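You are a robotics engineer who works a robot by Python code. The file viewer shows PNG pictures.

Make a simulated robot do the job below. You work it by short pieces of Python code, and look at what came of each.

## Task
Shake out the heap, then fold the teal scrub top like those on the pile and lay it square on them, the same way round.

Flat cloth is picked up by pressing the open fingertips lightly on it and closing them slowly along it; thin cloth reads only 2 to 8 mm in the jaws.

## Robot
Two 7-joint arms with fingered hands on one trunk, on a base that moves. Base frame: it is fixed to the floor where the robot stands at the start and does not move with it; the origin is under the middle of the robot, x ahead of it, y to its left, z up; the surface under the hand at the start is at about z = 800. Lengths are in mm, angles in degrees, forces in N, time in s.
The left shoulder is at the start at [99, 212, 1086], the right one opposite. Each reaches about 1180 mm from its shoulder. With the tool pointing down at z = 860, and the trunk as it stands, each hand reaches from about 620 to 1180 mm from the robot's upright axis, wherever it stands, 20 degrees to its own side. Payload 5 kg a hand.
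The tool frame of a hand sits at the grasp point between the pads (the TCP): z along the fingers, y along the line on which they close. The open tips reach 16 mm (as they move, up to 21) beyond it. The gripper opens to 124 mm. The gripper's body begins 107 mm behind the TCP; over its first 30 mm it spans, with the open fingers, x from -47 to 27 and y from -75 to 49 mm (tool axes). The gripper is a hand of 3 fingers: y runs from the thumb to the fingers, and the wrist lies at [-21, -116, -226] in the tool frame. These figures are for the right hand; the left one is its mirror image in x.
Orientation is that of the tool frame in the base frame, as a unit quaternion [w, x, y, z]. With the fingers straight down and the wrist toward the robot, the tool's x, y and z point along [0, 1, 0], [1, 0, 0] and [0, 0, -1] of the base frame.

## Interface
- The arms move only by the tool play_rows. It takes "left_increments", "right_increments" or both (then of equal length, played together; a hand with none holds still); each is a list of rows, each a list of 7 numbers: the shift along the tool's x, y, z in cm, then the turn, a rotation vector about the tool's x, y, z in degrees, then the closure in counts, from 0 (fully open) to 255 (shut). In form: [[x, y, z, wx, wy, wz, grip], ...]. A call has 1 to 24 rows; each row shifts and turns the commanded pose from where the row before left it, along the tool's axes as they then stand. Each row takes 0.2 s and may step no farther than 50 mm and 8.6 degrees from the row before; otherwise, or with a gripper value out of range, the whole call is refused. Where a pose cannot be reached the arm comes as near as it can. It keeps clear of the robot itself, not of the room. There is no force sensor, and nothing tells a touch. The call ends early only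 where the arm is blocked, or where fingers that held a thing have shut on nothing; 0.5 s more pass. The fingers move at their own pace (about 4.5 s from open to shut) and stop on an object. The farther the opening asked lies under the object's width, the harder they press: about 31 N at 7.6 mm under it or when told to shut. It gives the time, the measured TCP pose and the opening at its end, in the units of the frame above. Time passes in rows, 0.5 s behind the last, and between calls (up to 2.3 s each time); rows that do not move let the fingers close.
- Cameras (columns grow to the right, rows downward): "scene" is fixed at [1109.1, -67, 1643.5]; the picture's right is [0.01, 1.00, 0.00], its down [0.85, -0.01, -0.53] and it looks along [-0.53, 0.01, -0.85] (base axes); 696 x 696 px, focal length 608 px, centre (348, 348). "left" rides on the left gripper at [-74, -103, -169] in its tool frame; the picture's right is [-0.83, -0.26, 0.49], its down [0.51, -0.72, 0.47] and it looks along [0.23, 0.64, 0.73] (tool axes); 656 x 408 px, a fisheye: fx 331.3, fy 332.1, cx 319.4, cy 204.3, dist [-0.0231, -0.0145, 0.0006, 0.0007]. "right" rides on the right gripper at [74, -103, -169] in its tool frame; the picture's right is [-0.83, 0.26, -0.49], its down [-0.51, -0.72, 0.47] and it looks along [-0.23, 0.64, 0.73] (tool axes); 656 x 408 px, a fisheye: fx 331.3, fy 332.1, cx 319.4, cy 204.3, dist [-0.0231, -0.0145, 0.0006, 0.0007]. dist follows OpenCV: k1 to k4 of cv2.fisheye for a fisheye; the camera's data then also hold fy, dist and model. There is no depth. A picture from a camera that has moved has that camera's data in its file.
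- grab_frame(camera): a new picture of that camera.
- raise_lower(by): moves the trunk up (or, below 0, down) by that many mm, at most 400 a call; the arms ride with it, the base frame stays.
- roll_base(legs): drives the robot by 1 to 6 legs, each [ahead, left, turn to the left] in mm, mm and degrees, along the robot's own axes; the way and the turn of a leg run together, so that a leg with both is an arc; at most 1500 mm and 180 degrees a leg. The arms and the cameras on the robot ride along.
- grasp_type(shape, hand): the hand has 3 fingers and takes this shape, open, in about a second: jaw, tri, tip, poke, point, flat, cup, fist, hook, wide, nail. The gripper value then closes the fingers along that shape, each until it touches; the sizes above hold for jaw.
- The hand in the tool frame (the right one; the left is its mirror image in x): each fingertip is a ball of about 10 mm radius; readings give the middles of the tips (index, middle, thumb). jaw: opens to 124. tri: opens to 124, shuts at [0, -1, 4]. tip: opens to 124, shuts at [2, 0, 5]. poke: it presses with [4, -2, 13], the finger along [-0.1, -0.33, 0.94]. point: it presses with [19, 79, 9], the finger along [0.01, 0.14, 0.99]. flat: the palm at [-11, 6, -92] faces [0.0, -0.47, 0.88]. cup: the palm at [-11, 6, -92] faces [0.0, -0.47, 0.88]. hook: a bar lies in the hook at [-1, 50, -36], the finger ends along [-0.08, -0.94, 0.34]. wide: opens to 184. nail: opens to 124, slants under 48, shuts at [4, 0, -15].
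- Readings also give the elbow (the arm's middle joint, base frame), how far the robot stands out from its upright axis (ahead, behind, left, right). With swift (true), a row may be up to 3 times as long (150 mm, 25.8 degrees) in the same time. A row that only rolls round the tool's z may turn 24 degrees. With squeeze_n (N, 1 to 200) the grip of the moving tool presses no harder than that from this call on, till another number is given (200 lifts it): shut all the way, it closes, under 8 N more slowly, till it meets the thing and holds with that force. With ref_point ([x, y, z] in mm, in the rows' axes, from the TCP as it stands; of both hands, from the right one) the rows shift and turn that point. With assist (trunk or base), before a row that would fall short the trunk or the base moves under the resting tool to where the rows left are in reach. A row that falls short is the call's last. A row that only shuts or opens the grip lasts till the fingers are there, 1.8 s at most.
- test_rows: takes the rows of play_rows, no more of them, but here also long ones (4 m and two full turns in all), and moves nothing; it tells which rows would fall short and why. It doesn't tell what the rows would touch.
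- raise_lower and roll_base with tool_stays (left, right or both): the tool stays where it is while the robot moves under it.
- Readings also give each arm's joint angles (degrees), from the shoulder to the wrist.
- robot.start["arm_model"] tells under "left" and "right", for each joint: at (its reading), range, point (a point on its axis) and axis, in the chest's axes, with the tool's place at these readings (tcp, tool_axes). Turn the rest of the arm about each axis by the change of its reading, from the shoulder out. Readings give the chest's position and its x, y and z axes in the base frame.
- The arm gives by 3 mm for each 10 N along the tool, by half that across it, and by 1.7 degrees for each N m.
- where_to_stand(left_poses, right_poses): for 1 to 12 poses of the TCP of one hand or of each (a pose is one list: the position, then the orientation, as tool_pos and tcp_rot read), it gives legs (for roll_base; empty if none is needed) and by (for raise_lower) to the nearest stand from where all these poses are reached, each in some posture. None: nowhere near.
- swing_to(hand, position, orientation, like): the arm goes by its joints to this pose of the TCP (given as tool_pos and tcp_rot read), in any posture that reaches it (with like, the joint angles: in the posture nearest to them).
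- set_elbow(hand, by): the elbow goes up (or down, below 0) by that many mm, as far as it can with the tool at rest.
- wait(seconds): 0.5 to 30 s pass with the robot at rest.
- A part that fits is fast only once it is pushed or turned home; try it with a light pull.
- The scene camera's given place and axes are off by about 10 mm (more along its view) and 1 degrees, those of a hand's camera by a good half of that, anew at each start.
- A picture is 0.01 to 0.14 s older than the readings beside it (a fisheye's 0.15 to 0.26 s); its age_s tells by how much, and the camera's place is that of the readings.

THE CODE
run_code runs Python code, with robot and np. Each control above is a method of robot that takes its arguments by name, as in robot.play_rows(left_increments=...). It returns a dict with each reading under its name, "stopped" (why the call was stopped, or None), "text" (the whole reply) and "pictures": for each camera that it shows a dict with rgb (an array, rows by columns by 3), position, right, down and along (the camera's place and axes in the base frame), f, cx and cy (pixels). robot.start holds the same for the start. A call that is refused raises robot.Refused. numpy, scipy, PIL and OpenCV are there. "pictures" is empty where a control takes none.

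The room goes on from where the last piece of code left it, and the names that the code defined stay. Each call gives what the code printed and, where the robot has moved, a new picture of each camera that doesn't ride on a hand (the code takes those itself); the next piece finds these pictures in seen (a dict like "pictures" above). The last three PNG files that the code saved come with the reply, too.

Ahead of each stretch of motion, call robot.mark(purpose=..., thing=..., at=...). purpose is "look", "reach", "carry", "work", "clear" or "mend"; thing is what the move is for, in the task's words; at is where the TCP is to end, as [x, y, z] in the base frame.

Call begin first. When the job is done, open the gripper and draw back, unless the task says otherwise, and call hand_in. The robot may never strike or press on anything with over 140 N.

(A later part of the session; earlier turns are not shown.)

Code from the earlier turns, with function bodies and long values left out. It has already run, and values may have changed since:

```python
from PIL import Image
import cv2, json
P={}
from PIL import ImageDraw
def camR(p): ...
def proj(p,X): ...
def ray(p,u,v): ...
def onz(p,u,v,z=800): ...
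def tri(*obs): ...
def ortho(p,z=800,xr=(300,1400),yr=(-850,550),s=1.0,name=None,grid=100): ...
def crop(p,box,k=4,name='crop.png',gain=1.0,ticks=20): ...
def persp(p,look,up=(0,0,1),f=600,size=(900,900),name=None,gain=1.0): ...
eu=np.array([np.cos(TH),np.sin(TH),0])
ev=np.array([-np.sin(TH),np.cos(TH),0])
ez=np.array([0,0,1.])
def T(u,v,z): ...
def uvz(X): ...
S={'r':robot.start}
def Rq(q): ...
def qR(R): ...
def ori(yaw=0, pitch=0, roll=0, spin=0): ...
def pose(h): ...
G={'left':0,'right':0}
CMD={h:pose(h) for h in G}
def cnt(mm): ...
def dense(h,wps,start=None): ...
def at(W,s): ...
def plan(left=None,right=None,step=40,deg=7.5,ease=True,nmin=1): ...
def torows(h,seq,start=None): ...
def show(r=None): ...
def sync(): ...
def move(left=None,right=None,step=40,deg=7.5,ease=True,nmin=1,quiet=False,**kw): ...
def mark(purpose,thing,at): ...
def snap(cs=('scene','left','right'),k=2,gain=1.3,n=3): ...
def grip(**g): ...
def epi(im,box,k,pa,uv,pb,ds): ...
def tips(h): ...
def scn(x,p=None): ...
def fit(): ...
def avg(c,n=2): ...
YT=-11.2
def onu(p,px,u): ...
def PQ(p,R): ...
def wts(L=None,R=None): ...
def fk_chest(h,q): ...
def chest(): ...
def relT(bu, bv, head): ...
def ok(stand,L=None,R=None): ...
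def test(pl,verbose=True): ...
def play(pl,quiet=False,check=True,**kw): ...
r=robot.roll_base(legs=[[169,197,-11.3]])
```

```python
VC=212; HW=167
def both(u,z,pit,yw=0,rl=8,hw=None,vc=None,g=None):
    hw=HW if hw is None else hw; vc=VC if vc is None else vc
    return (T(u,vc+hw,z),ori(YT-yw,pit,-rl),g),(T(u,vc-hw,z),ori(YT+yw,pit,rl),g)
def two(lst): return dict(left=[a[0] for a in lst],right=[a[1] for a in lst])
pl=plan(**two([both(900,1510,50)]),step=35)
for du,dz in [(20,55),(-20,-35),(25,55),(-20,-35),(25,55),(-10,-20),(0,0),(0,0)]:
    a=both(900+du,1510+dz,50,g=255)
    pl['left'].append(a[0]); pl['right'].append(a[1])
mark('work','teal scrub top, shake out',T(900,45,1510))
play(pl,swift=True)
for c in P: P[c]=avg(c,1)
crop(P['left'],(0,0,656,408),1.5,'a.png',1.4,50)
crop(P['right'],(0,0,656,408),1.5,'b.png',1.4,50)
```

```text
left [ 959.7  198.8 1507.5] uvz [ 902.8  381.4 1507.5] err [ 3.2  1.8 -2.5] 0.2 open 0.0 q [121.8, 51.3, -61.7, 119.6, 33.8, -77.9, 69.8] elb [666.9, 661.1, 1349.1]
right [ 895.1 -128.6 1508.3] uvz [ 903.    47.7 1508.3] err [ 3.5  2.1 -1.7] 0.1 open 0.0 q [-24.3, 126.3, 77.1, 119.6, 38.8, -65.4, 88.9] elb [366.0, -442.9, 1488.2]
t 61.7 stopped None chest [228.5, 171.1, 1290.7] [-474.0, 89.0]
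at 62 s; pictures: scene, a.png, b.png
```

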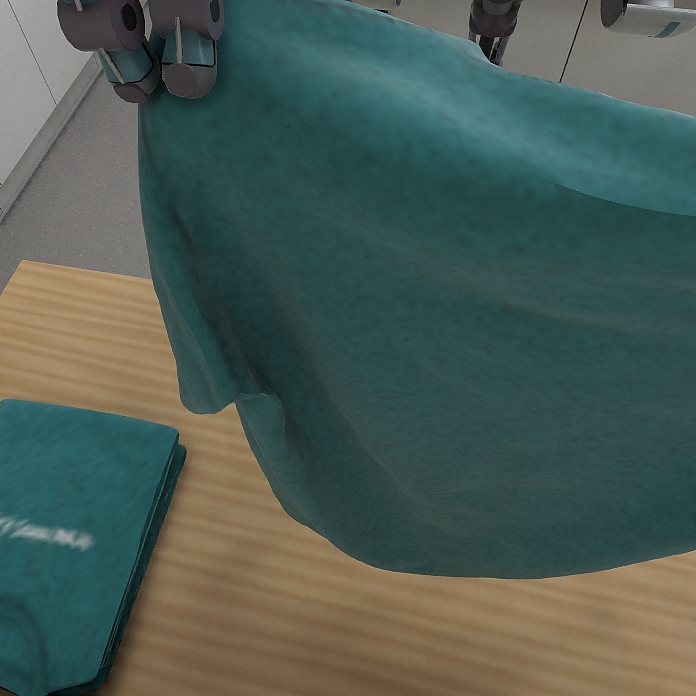

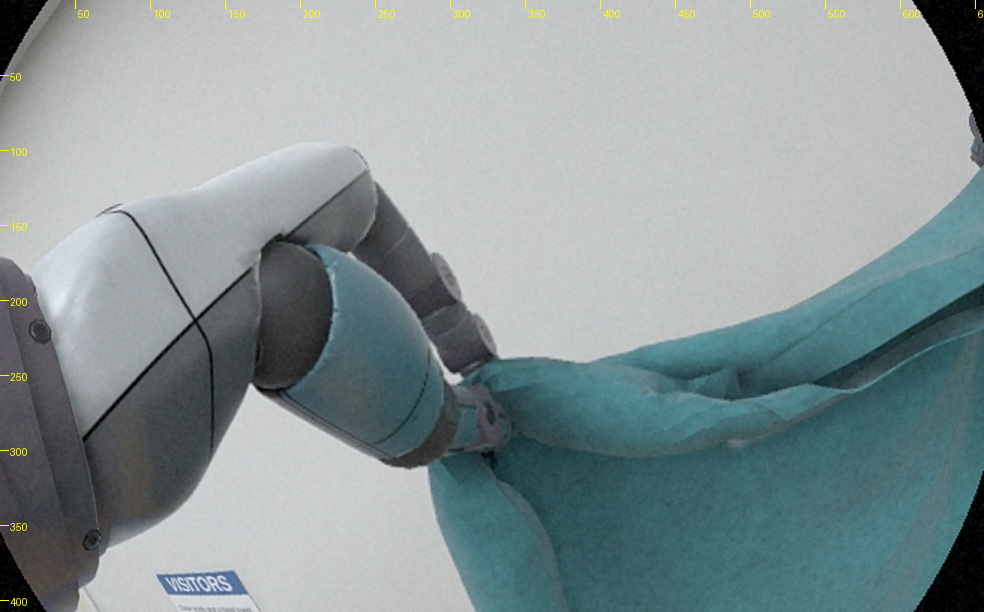

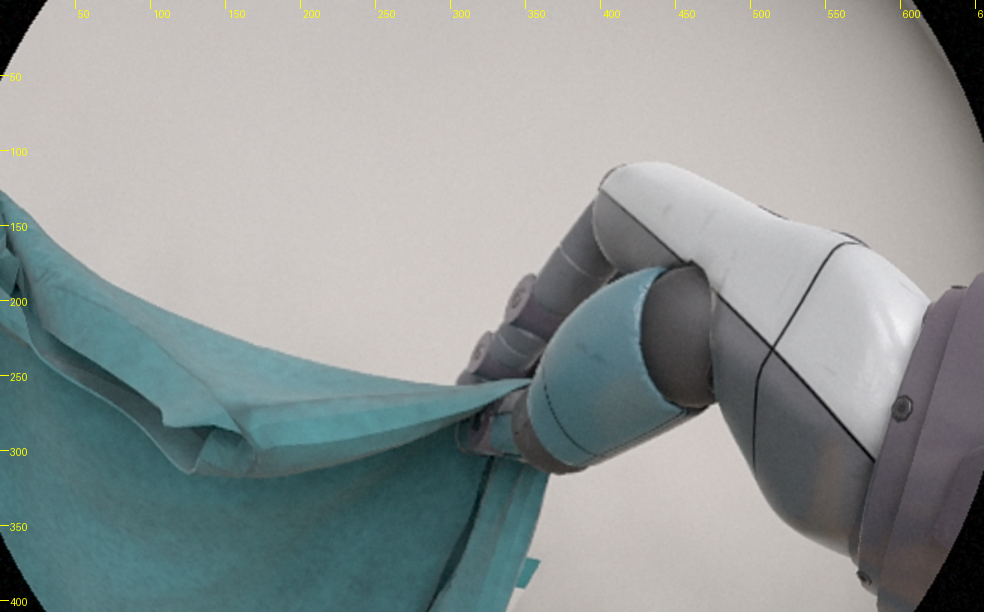

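```python
sync()
P['scene']=avg('scene',1)
def shifted(p,d): q=dict(p); q['position']=p['position']-d; return q
g1=T(721,225,1519.5); g2=T(903,214.5,1508)
for a,b in [((460,428),(500,578)),((297,358),(293,517)),((285,200),(205,414))]:
    X,e=tri((shifted(P['scene'],g1),*a),(shifted(P['scene'],g2),*b)); print(uvz(X),e)
crop(P['scene'],(100,200,696,620),2.2,'a.png',1.8,50)
persp(P['right'],T(900,214,1480),f=500,size=(1000,600),name='b.png',gain=1.5)
```

```text
[  69.    36.6 -502.3] [33.9, 33.9]
[  48.8 -168.8 -453.4] [22.2, 22.2]
[  59.3 -181.3 -199.3] [0.4, 0.4]
at 63 s; pictures: a.png, b.png
```

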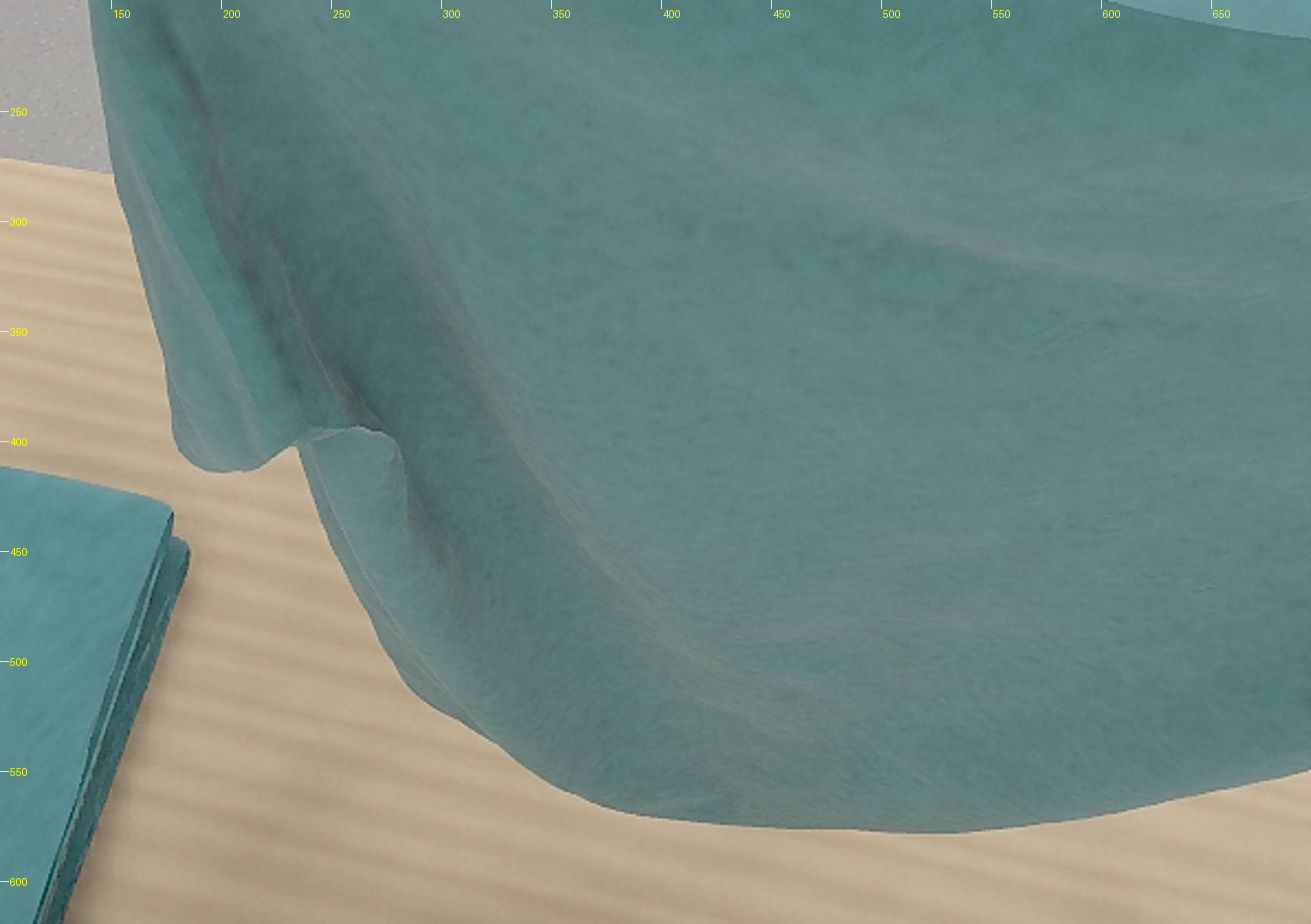

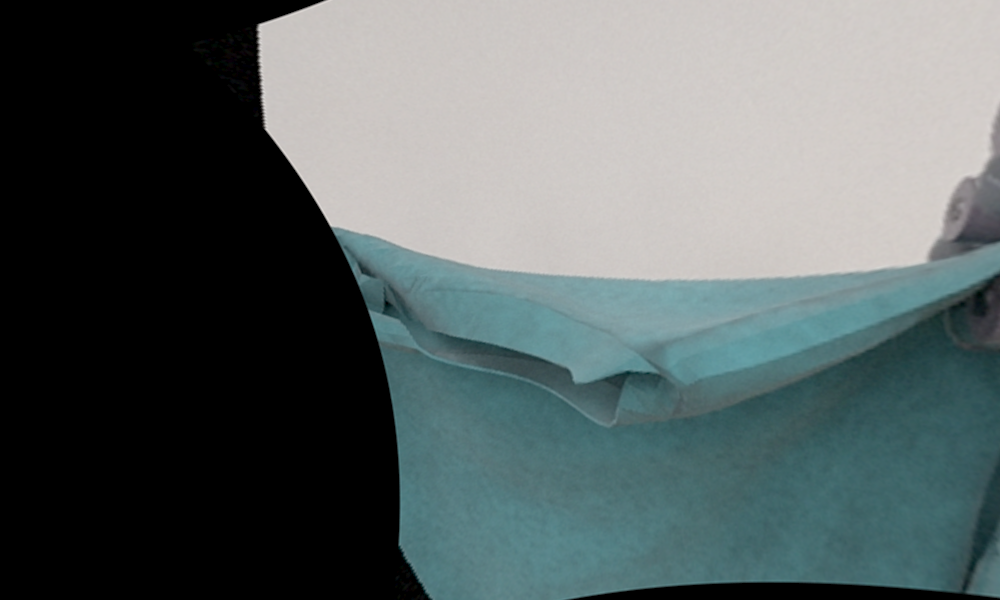

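```python
HW=170
pA=plan(**two([both(1060,1460,55),both(1145,1430,58)]),step=[32,24])
test(pA)
wp=[both(1060,1460,55),both(1145,1430,58),both(1135,1370,55),both(870,1105,42,5),both(640,885,28,12),both(580,838,22,15)]
pl=plan(**two(wp),step=[32,24,28,42,42,30])
print(len(pl['left'])); test(pl)
```

```text
every row is in reach
32
left hand would fall short: row 14, 15, 16 (row 14: joint 4 at its end (1 is at the shoulder); short by 11.0 mm and 1.0 degrees; the last pose is in reach with the trunk moved by 50.0 mm; with assist the robot looks for a place from which the rows are in reach)
right hand would fall short: row 15, 16 (row 15: joint 4 at its end (1 is at the shoulder); short by 57.0 mm and 4.0 degrees; the last pose is in reach with the trunk moved by 50.0 mm; with assist the robot looks for a place from which the rows are in reach)
at 63 s; pictures: scene
```

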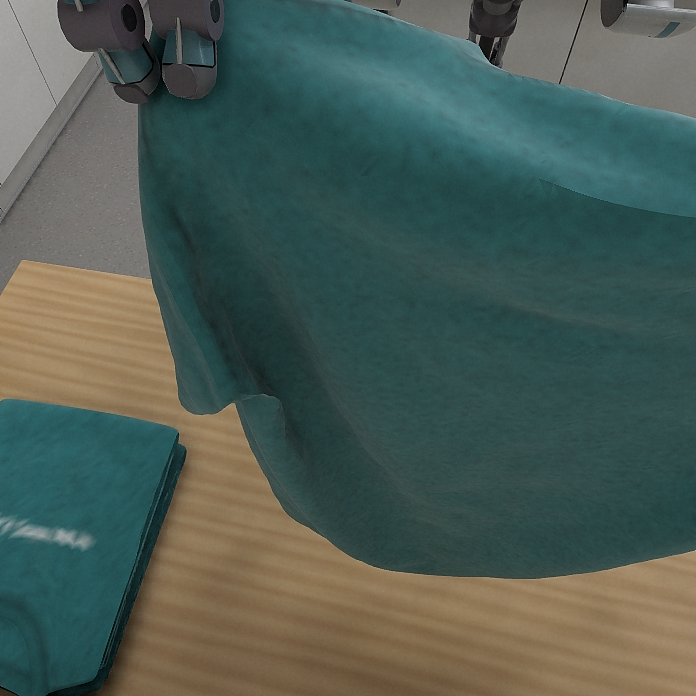

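```python
for e in [[both(870,1105,42,5),both(700,935,40,20),both(585,843,35,25)],
          [both(870,1105,42,5),both(700,935,25,25),both(585,838,15,35)],
          [both(870,1105,42,5),both(700,935,25,10),both(590,832,5,15)],
          [both(870,1105,50,5),both(700,935,50,10),both(590,850,50,15)],
          [both(870,1105,42,5,15),both(700,935,30,15,25),both(590,838,20,20,25)]]:
    pl=plan(**two([both(1145,1430,58),both(1135,1370,55)]+e),step=42); print('--'); test(pl)
```

```text
--
every row is in reach
--
every row is in reach
--
every row is in reach
--
right hand would fall short: row 13, 14 (row 13: joint 1, 2 at its end (1 is at the shoulder); short by 22.0 mm and 1.0 degrees; another posture of the arm reaches the last pose; with assist the robot looks for a place from which the rows are in reach)
--
every row is in reach
at 63 s; pictures: scene
```

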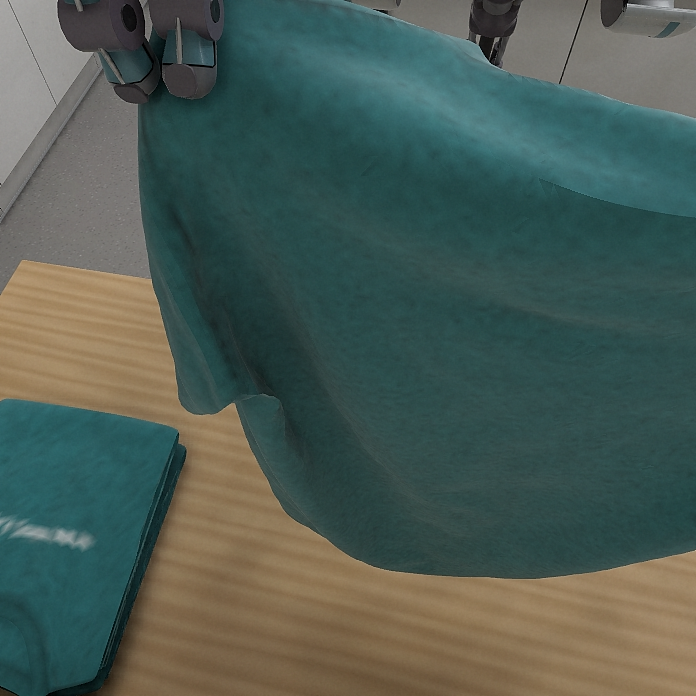

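```python
mark('carry','teal scrub top, lay it face down',T(590,VC-HW,838))
play(pA)
pl=plan(**two([both(1135,1370,55),both(870,1105,42,5,15),both(700,935,30,15,25),both(590,840,20,20,25)]),step=[30,42,42,36])
print(len(pl['left']))
play(pl)
def ortho2(p,z=803,ur=(450,1300),vr=(-480,640),s=1.0,name=None,grid=100,gain=1.5):
    us=np.arange(ur[1],ur[0],-1/s); vs=np.arange(vr[1],vr[0],-1/s)
    U,V=np.meshgrid(us,vs,indexing='ij'); X=U[...,None]*eu+V[...,None]*ev+z*ez
    uv=proj(p,X).astype(np.float32)
    o=cv2.remap(p['rgb'],uv[...,0],uv[...,1],cv2.INTER_CUBIC); o=(255*(o/255.)**(1/gain)).astype(np.uint8)
    im=Image.fromarray(o); d=ImageDraw.Draw(im,'RGBA')
    if grid:
        for x in range(int(np.ceil(ur[0]/grid))*grid,ur[1],grid):
            d.line([(0,(ur[1]-x)*s),(im.width,(ur[1]-x)*s)],fill=(255,255,0,55)); d.text((2,(ur[1]-x)*s-11),str(x),fill=(255,255,0,255))
        for y in range(int(np.ceil(vr[0]/grid))*grid,vr[1],grid):
            d.line([((vr[1]-y)*s,0),((vr[1]-y)*s,im.height)],fill=(255,255,0,55)); d.text(((vr[1]-y)*s+2,2),str(y),fill=(255,255,0,255))
    if name: im.save(name)
    return im
for c in P: P[c]=avg(c,2)
ortho2(P['scene'],name='c.png',s=1.2)
crop(P['left'],(0,0,656,408),2,'a.png',1.4,50)
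crop(P['right'],(0,0,656,408),2,'b.png',1.4,50)
```

```text
left [1197.2  152.2 1429.7] uvz [1144.8  381.8 1429.7] err [-0.2 -0.1 -0.3] 0.2 open 0.0 q [111.5, 38.8, -67.6, 89.7, 9.5, -52.2, 74.6] elb [726.0, 568.0, 1287.2]
right [1130.9 -181.8 1430.5] uvz [1144.7   41.3 1430.5] err [-0.5 -0.6  0.5] 0.3 open 0.0 q [-43.2, 139.5, 74.9, 89.8, 11.9, -47.7, 101.3] elb [501.1, -388.1, 1431.0]
t 65.4 stopped None chest [227.7, 171.0, 1291.8] [-474.0, 89.0]
22
left [652.1 258.2 840.3] uvz [589.5 379.9 840.3] err [-0.9 -1.9  0.3] 0.5 open 0.0 q [54.5, 79.6, -82.5, 138.5, -27.3, -30.5, 114.5] elb [442.1, 817.9, 1183.0]
right [587.1 -76.3 840.3] uvz [590.7  39.2 840.3] err [ 0.2 -2.9  0.3] 0.1 open 0.0 q [-58.7, 110.9, 23.1, 138.1, -45.8, -41.8, 143.9] elb [303.0, -510.1, 1278.1]
t 70.4 stopped None chest [227.7, 171.3, 1292.4] [-474.0, 89.0]
at 71 s; pictures: scene, c.png, a.png, b.png
```

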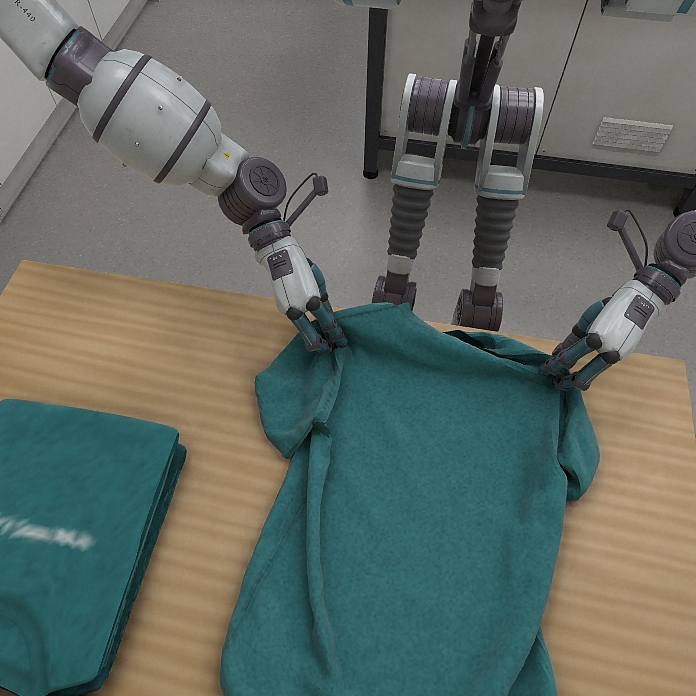

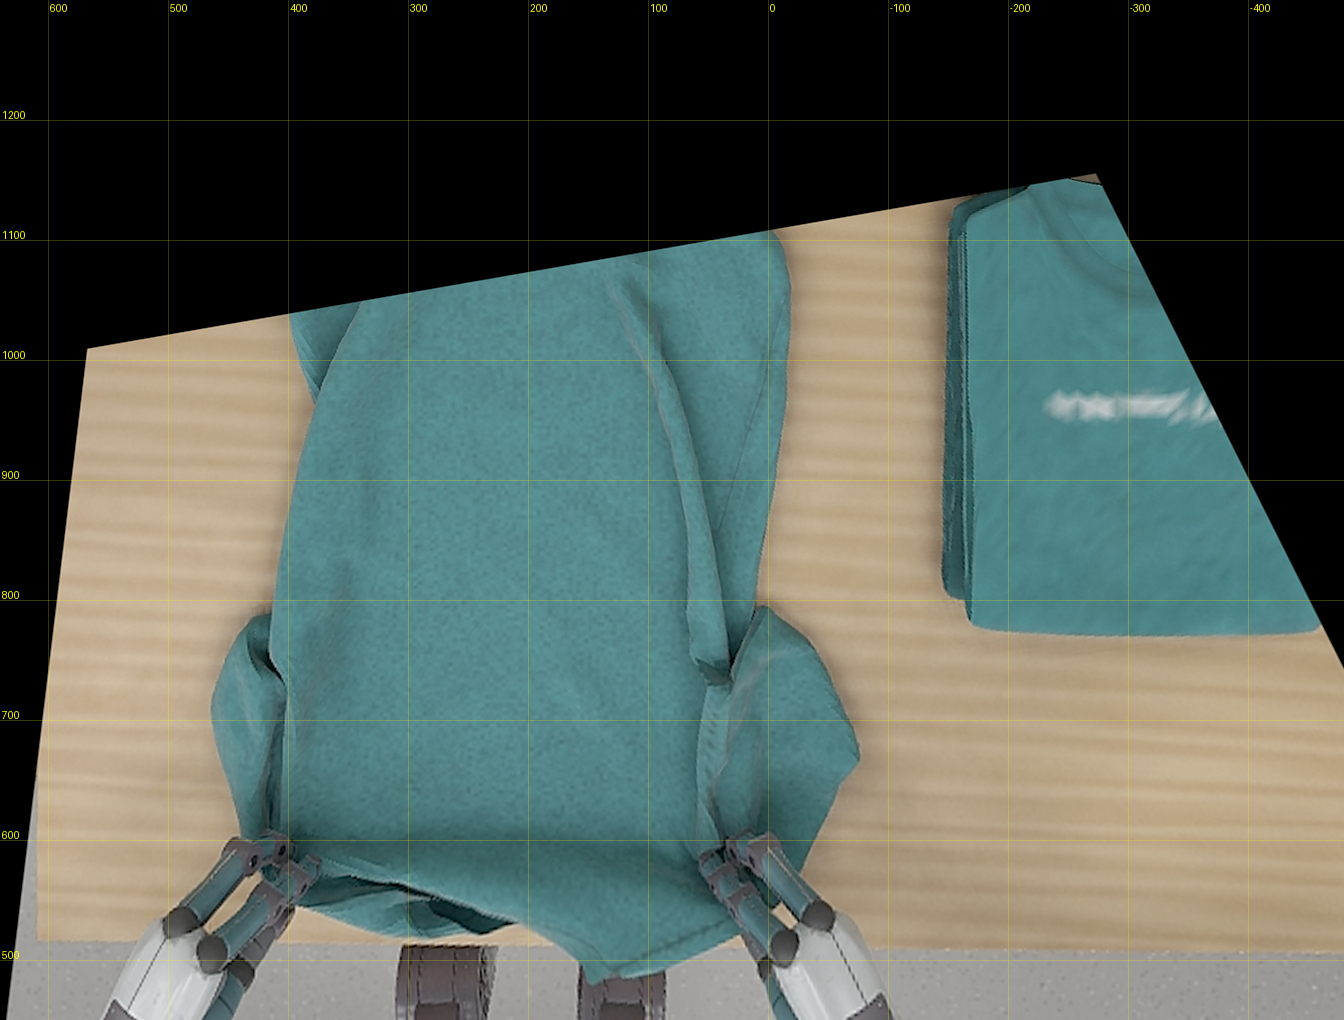

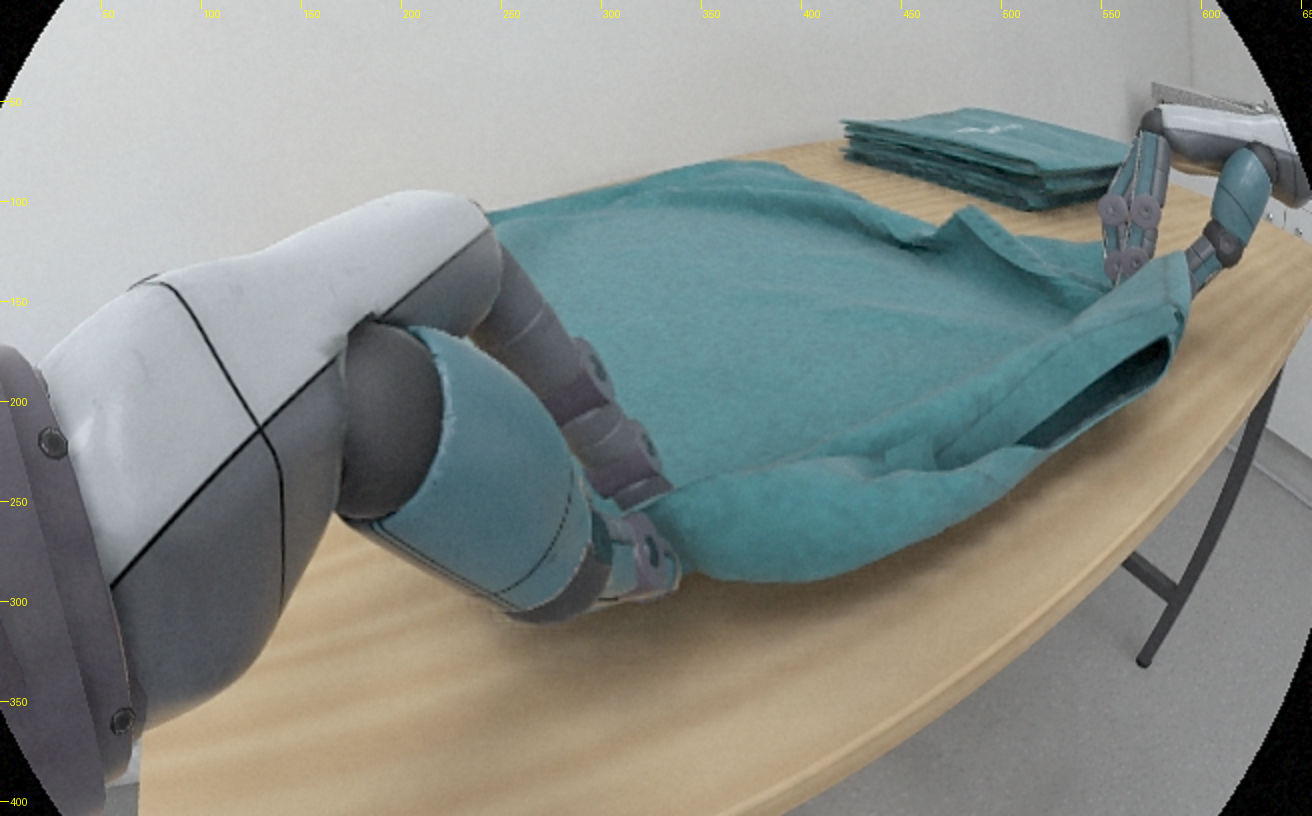

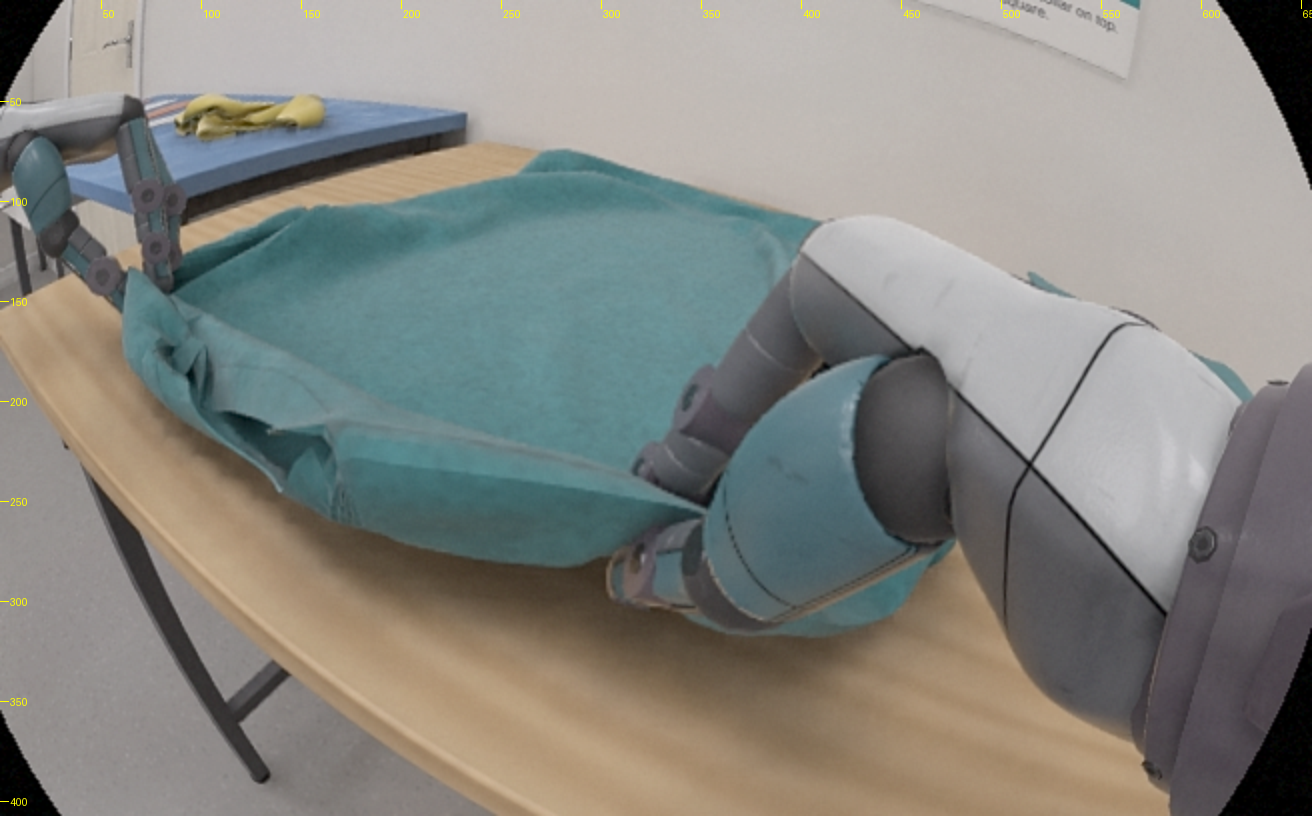

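```python
sync()
mark('clear','teal scrub top, let go of the shoulders',T(700,VC-250,1030))
move(**two([both(586,833,18,20,22)]),quiet=True)
grip(left=cnt(40),right=cnt(40))
pl=plan(**two([both(580,885,15,20,20,hw=185,g=cnt(50)),both(730,1020,5,25,5,hw=270,g=cnt(60))]),step=[25,40])
play(pl)
for c in P: P[c]=avg(c,2)
ortho2(P['scene'],name='c.png',s=1.2)
ortho2(P['left'],name='a.png',s=1.2)
ortho2(P['right'],name='b.png',s=1.2)
```

```text
left [649.5 261.1 833.2] uvz [586.4 382.3 833.2] err [0.5 0.2 0.2] 0.5 open 40.3 q [56.3, 79.4, -83.9, 138.7, -21.9, -31.0, 107.4] elb [446.3, 817.1, 1183.9]
right [582.9 -72.3 832.9] uvz [585.8  42.3 832.9] err [-0.1  0.3 -0.1] 0.3 open 41.6 q [-58.2, 113.7, 21.9, 138.9, -41.5, -44.2, 139.6] elb [325.0, -505.1, 1283.1]
t 73.2 stopped None chest [227.6, 171.0, 1292.3] [-474.0, 89.0]
right hand would fall short: row 3 (row 3: joint 4 at its end (1 is at the shoulder); short by 8.0 mm and 1.0 degrees; another posture of the arm reaches the last pose; with assist the robot looks for a place from which the rows are in reach)
Traceback (most recent call last):
  File "code36", line 7, in <module>
    play(pl)
    ~~~~^^^^
  File "code28", line 10, in play
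    if check and not test(pl,False): raise Exception('not in reach')
                                     ^^^^^^^^^^^^^^^^^^^^^^^^^^^^^^^
Exception: not in reach
at 73 s; pictures: scene
```

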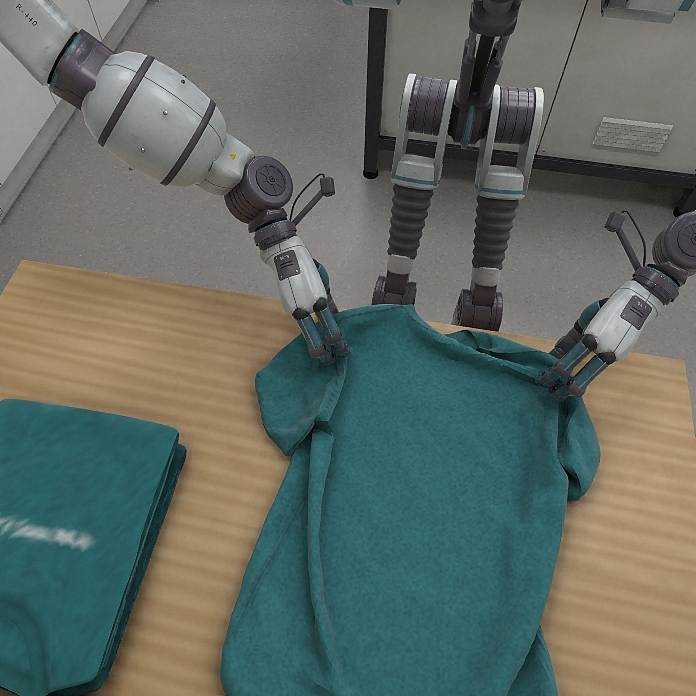

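```python
pl=plan(**two([both(586,885,15,32,26,hw=190,g=cnt(50)),both(760,1020,3,20,8,hw=260,g=cnt(60))]),step=[25,40])
play(pl)
for c in P: P[c]=avg(c,2)
ortho2(P['scene'],name='c.png',s=1.2)
ortho2(P['left'],name='a.png',s=1.2)
ortho2(P['right'],name='b.png',s=1.2)
```

```text
left [ 837.7  314.4 1019.7] uvz [ 760.7  471.1 1019.7] err [ 0.5 -1.  -0.3] 0.5 open 58.0 q [101.6, 76.6, -84.3, 127.0, 67.5, -49.8, 39.9] elb [515.8, 795.9, 1258.0]
right [ 737.1 -194.1 1020.5] uvz [ 760.8  -47.2 1020.5] err [0.9 0.6 0.5] 0.3 open 58.3 q [-8.5, 142.2, 1.2, 127.4, -5.7, -9.2, 140.7] elb [373.1, -371.0, 1587.0]
t 75.8 stopped None chest [227.9, 171.0, 1291.6] [-474.0, 89.0]
at 76 s; pictures: scene, c.png, a.png, b.png
```

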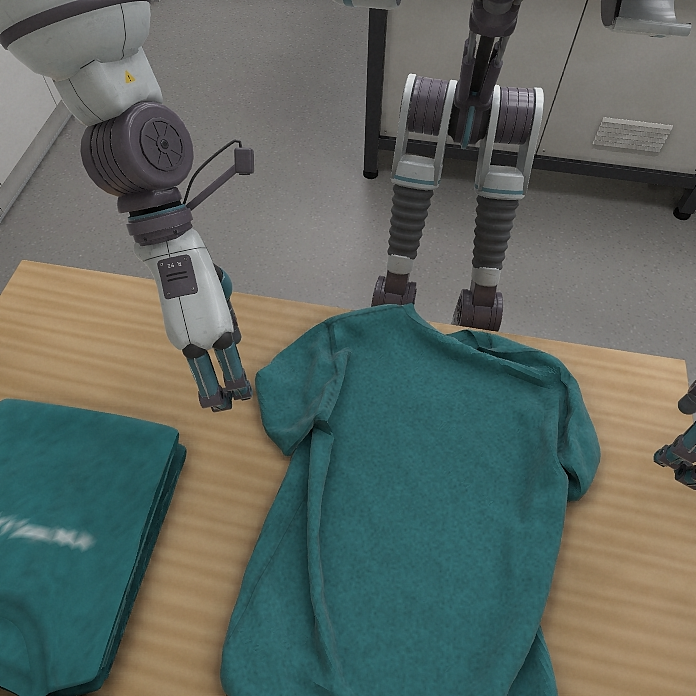

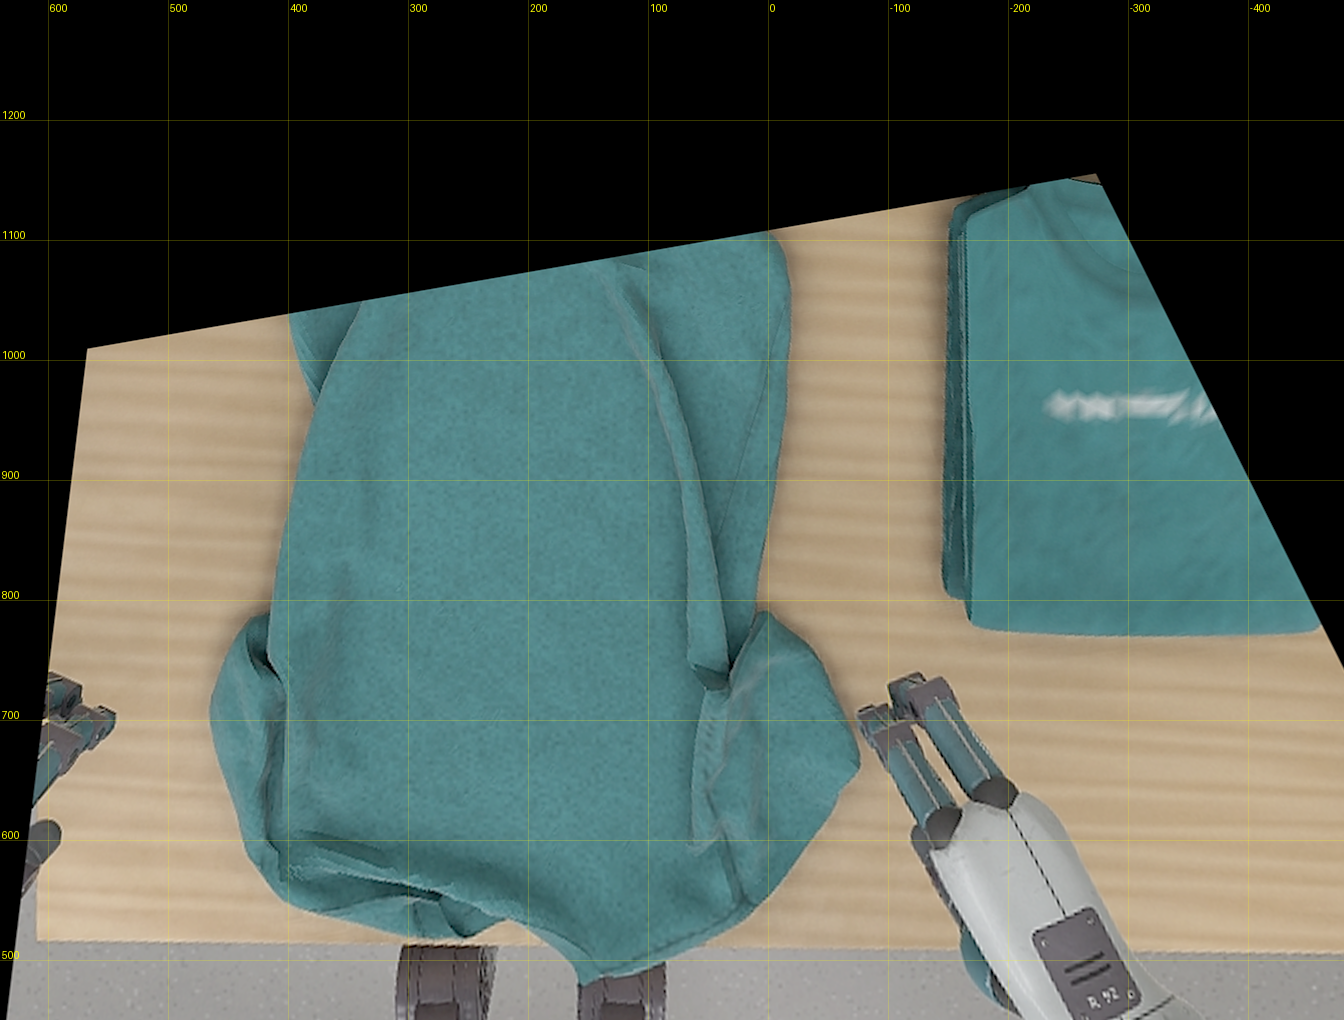

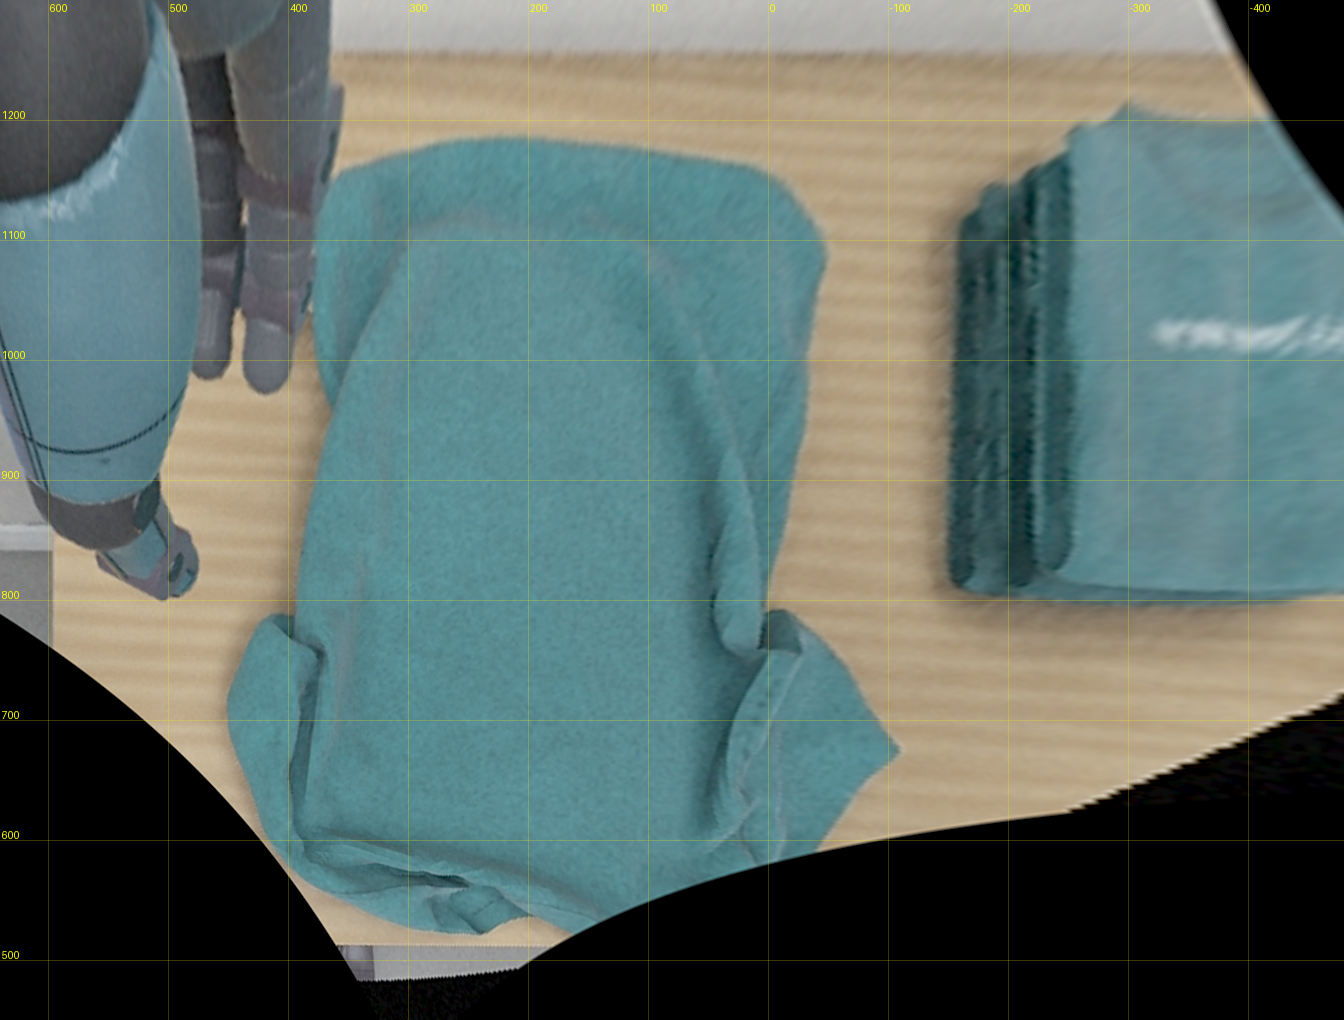

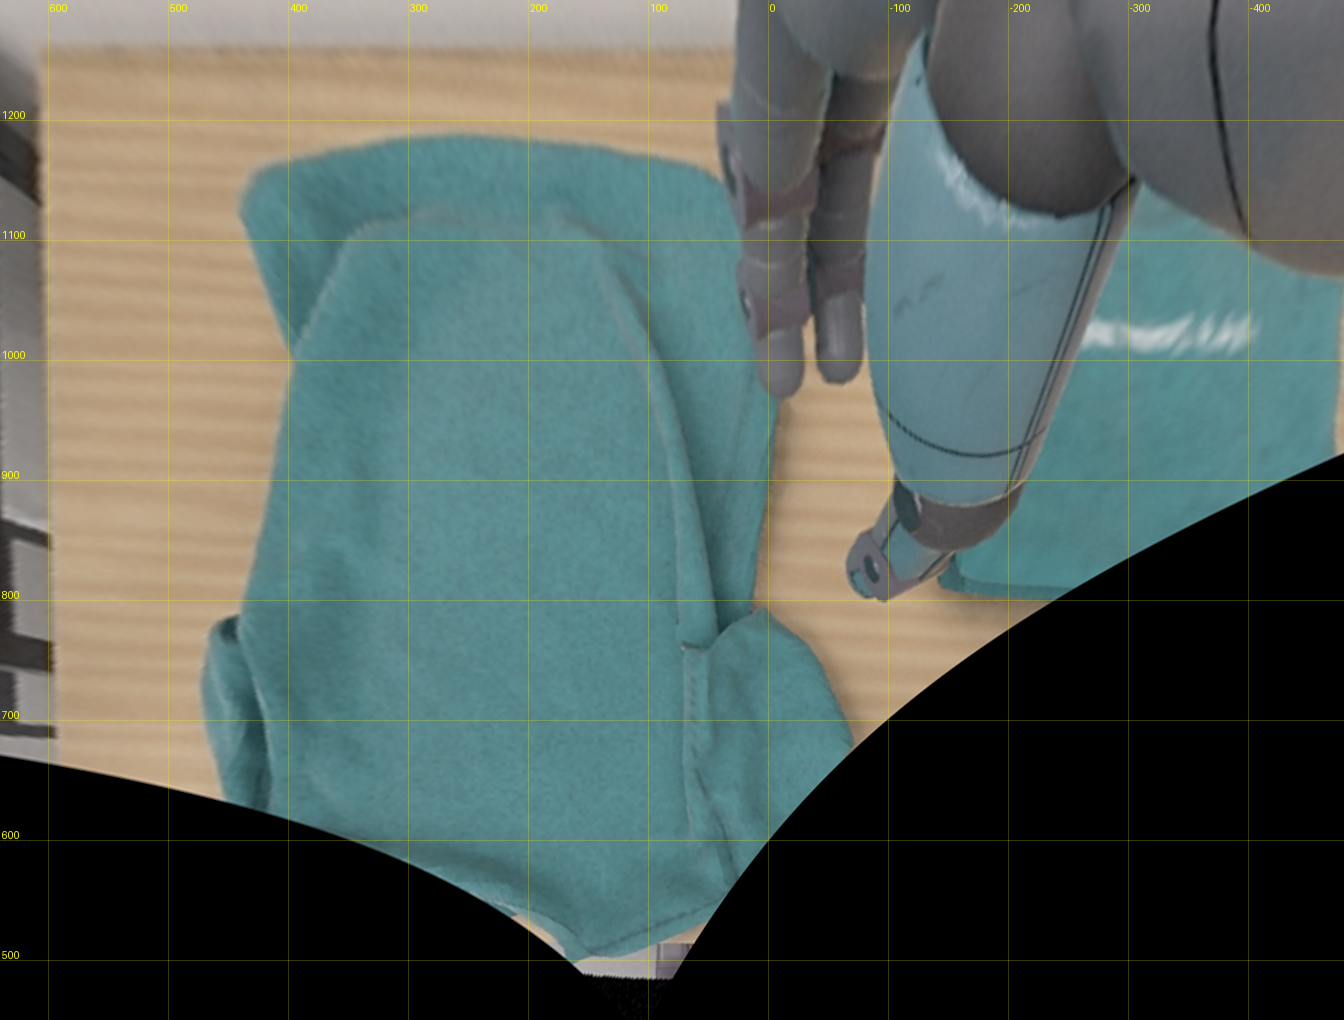

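```python
for c in P: P[c]=avg(c,5)
P3=dict(P)
def enh(q,name,lo=40,hi=170):
    a=q['rgb'].astype(float); g=a[...,1]*0.5+a[...,2]*0.5
    o=np.clip((a-lo)/(hi-lo),0,1)*255
    Image.fromarray(o.astype(np.uint8)).save(name)
QL=persp(P['left'],T(950,200,810),f=1100,size=(1400,1000)); enh(QL,'a.png',20,170)
QR=persp(P['right'],T(950,220,810),f=1100,size=(1400,1000)); enh(QR,'b.png',20,170)
crop(P['scene'],(200,280,620,696),3.2,'c.png',1.6)
```

```text
at 76 s; pictures: a.png, b.png, c.png
```

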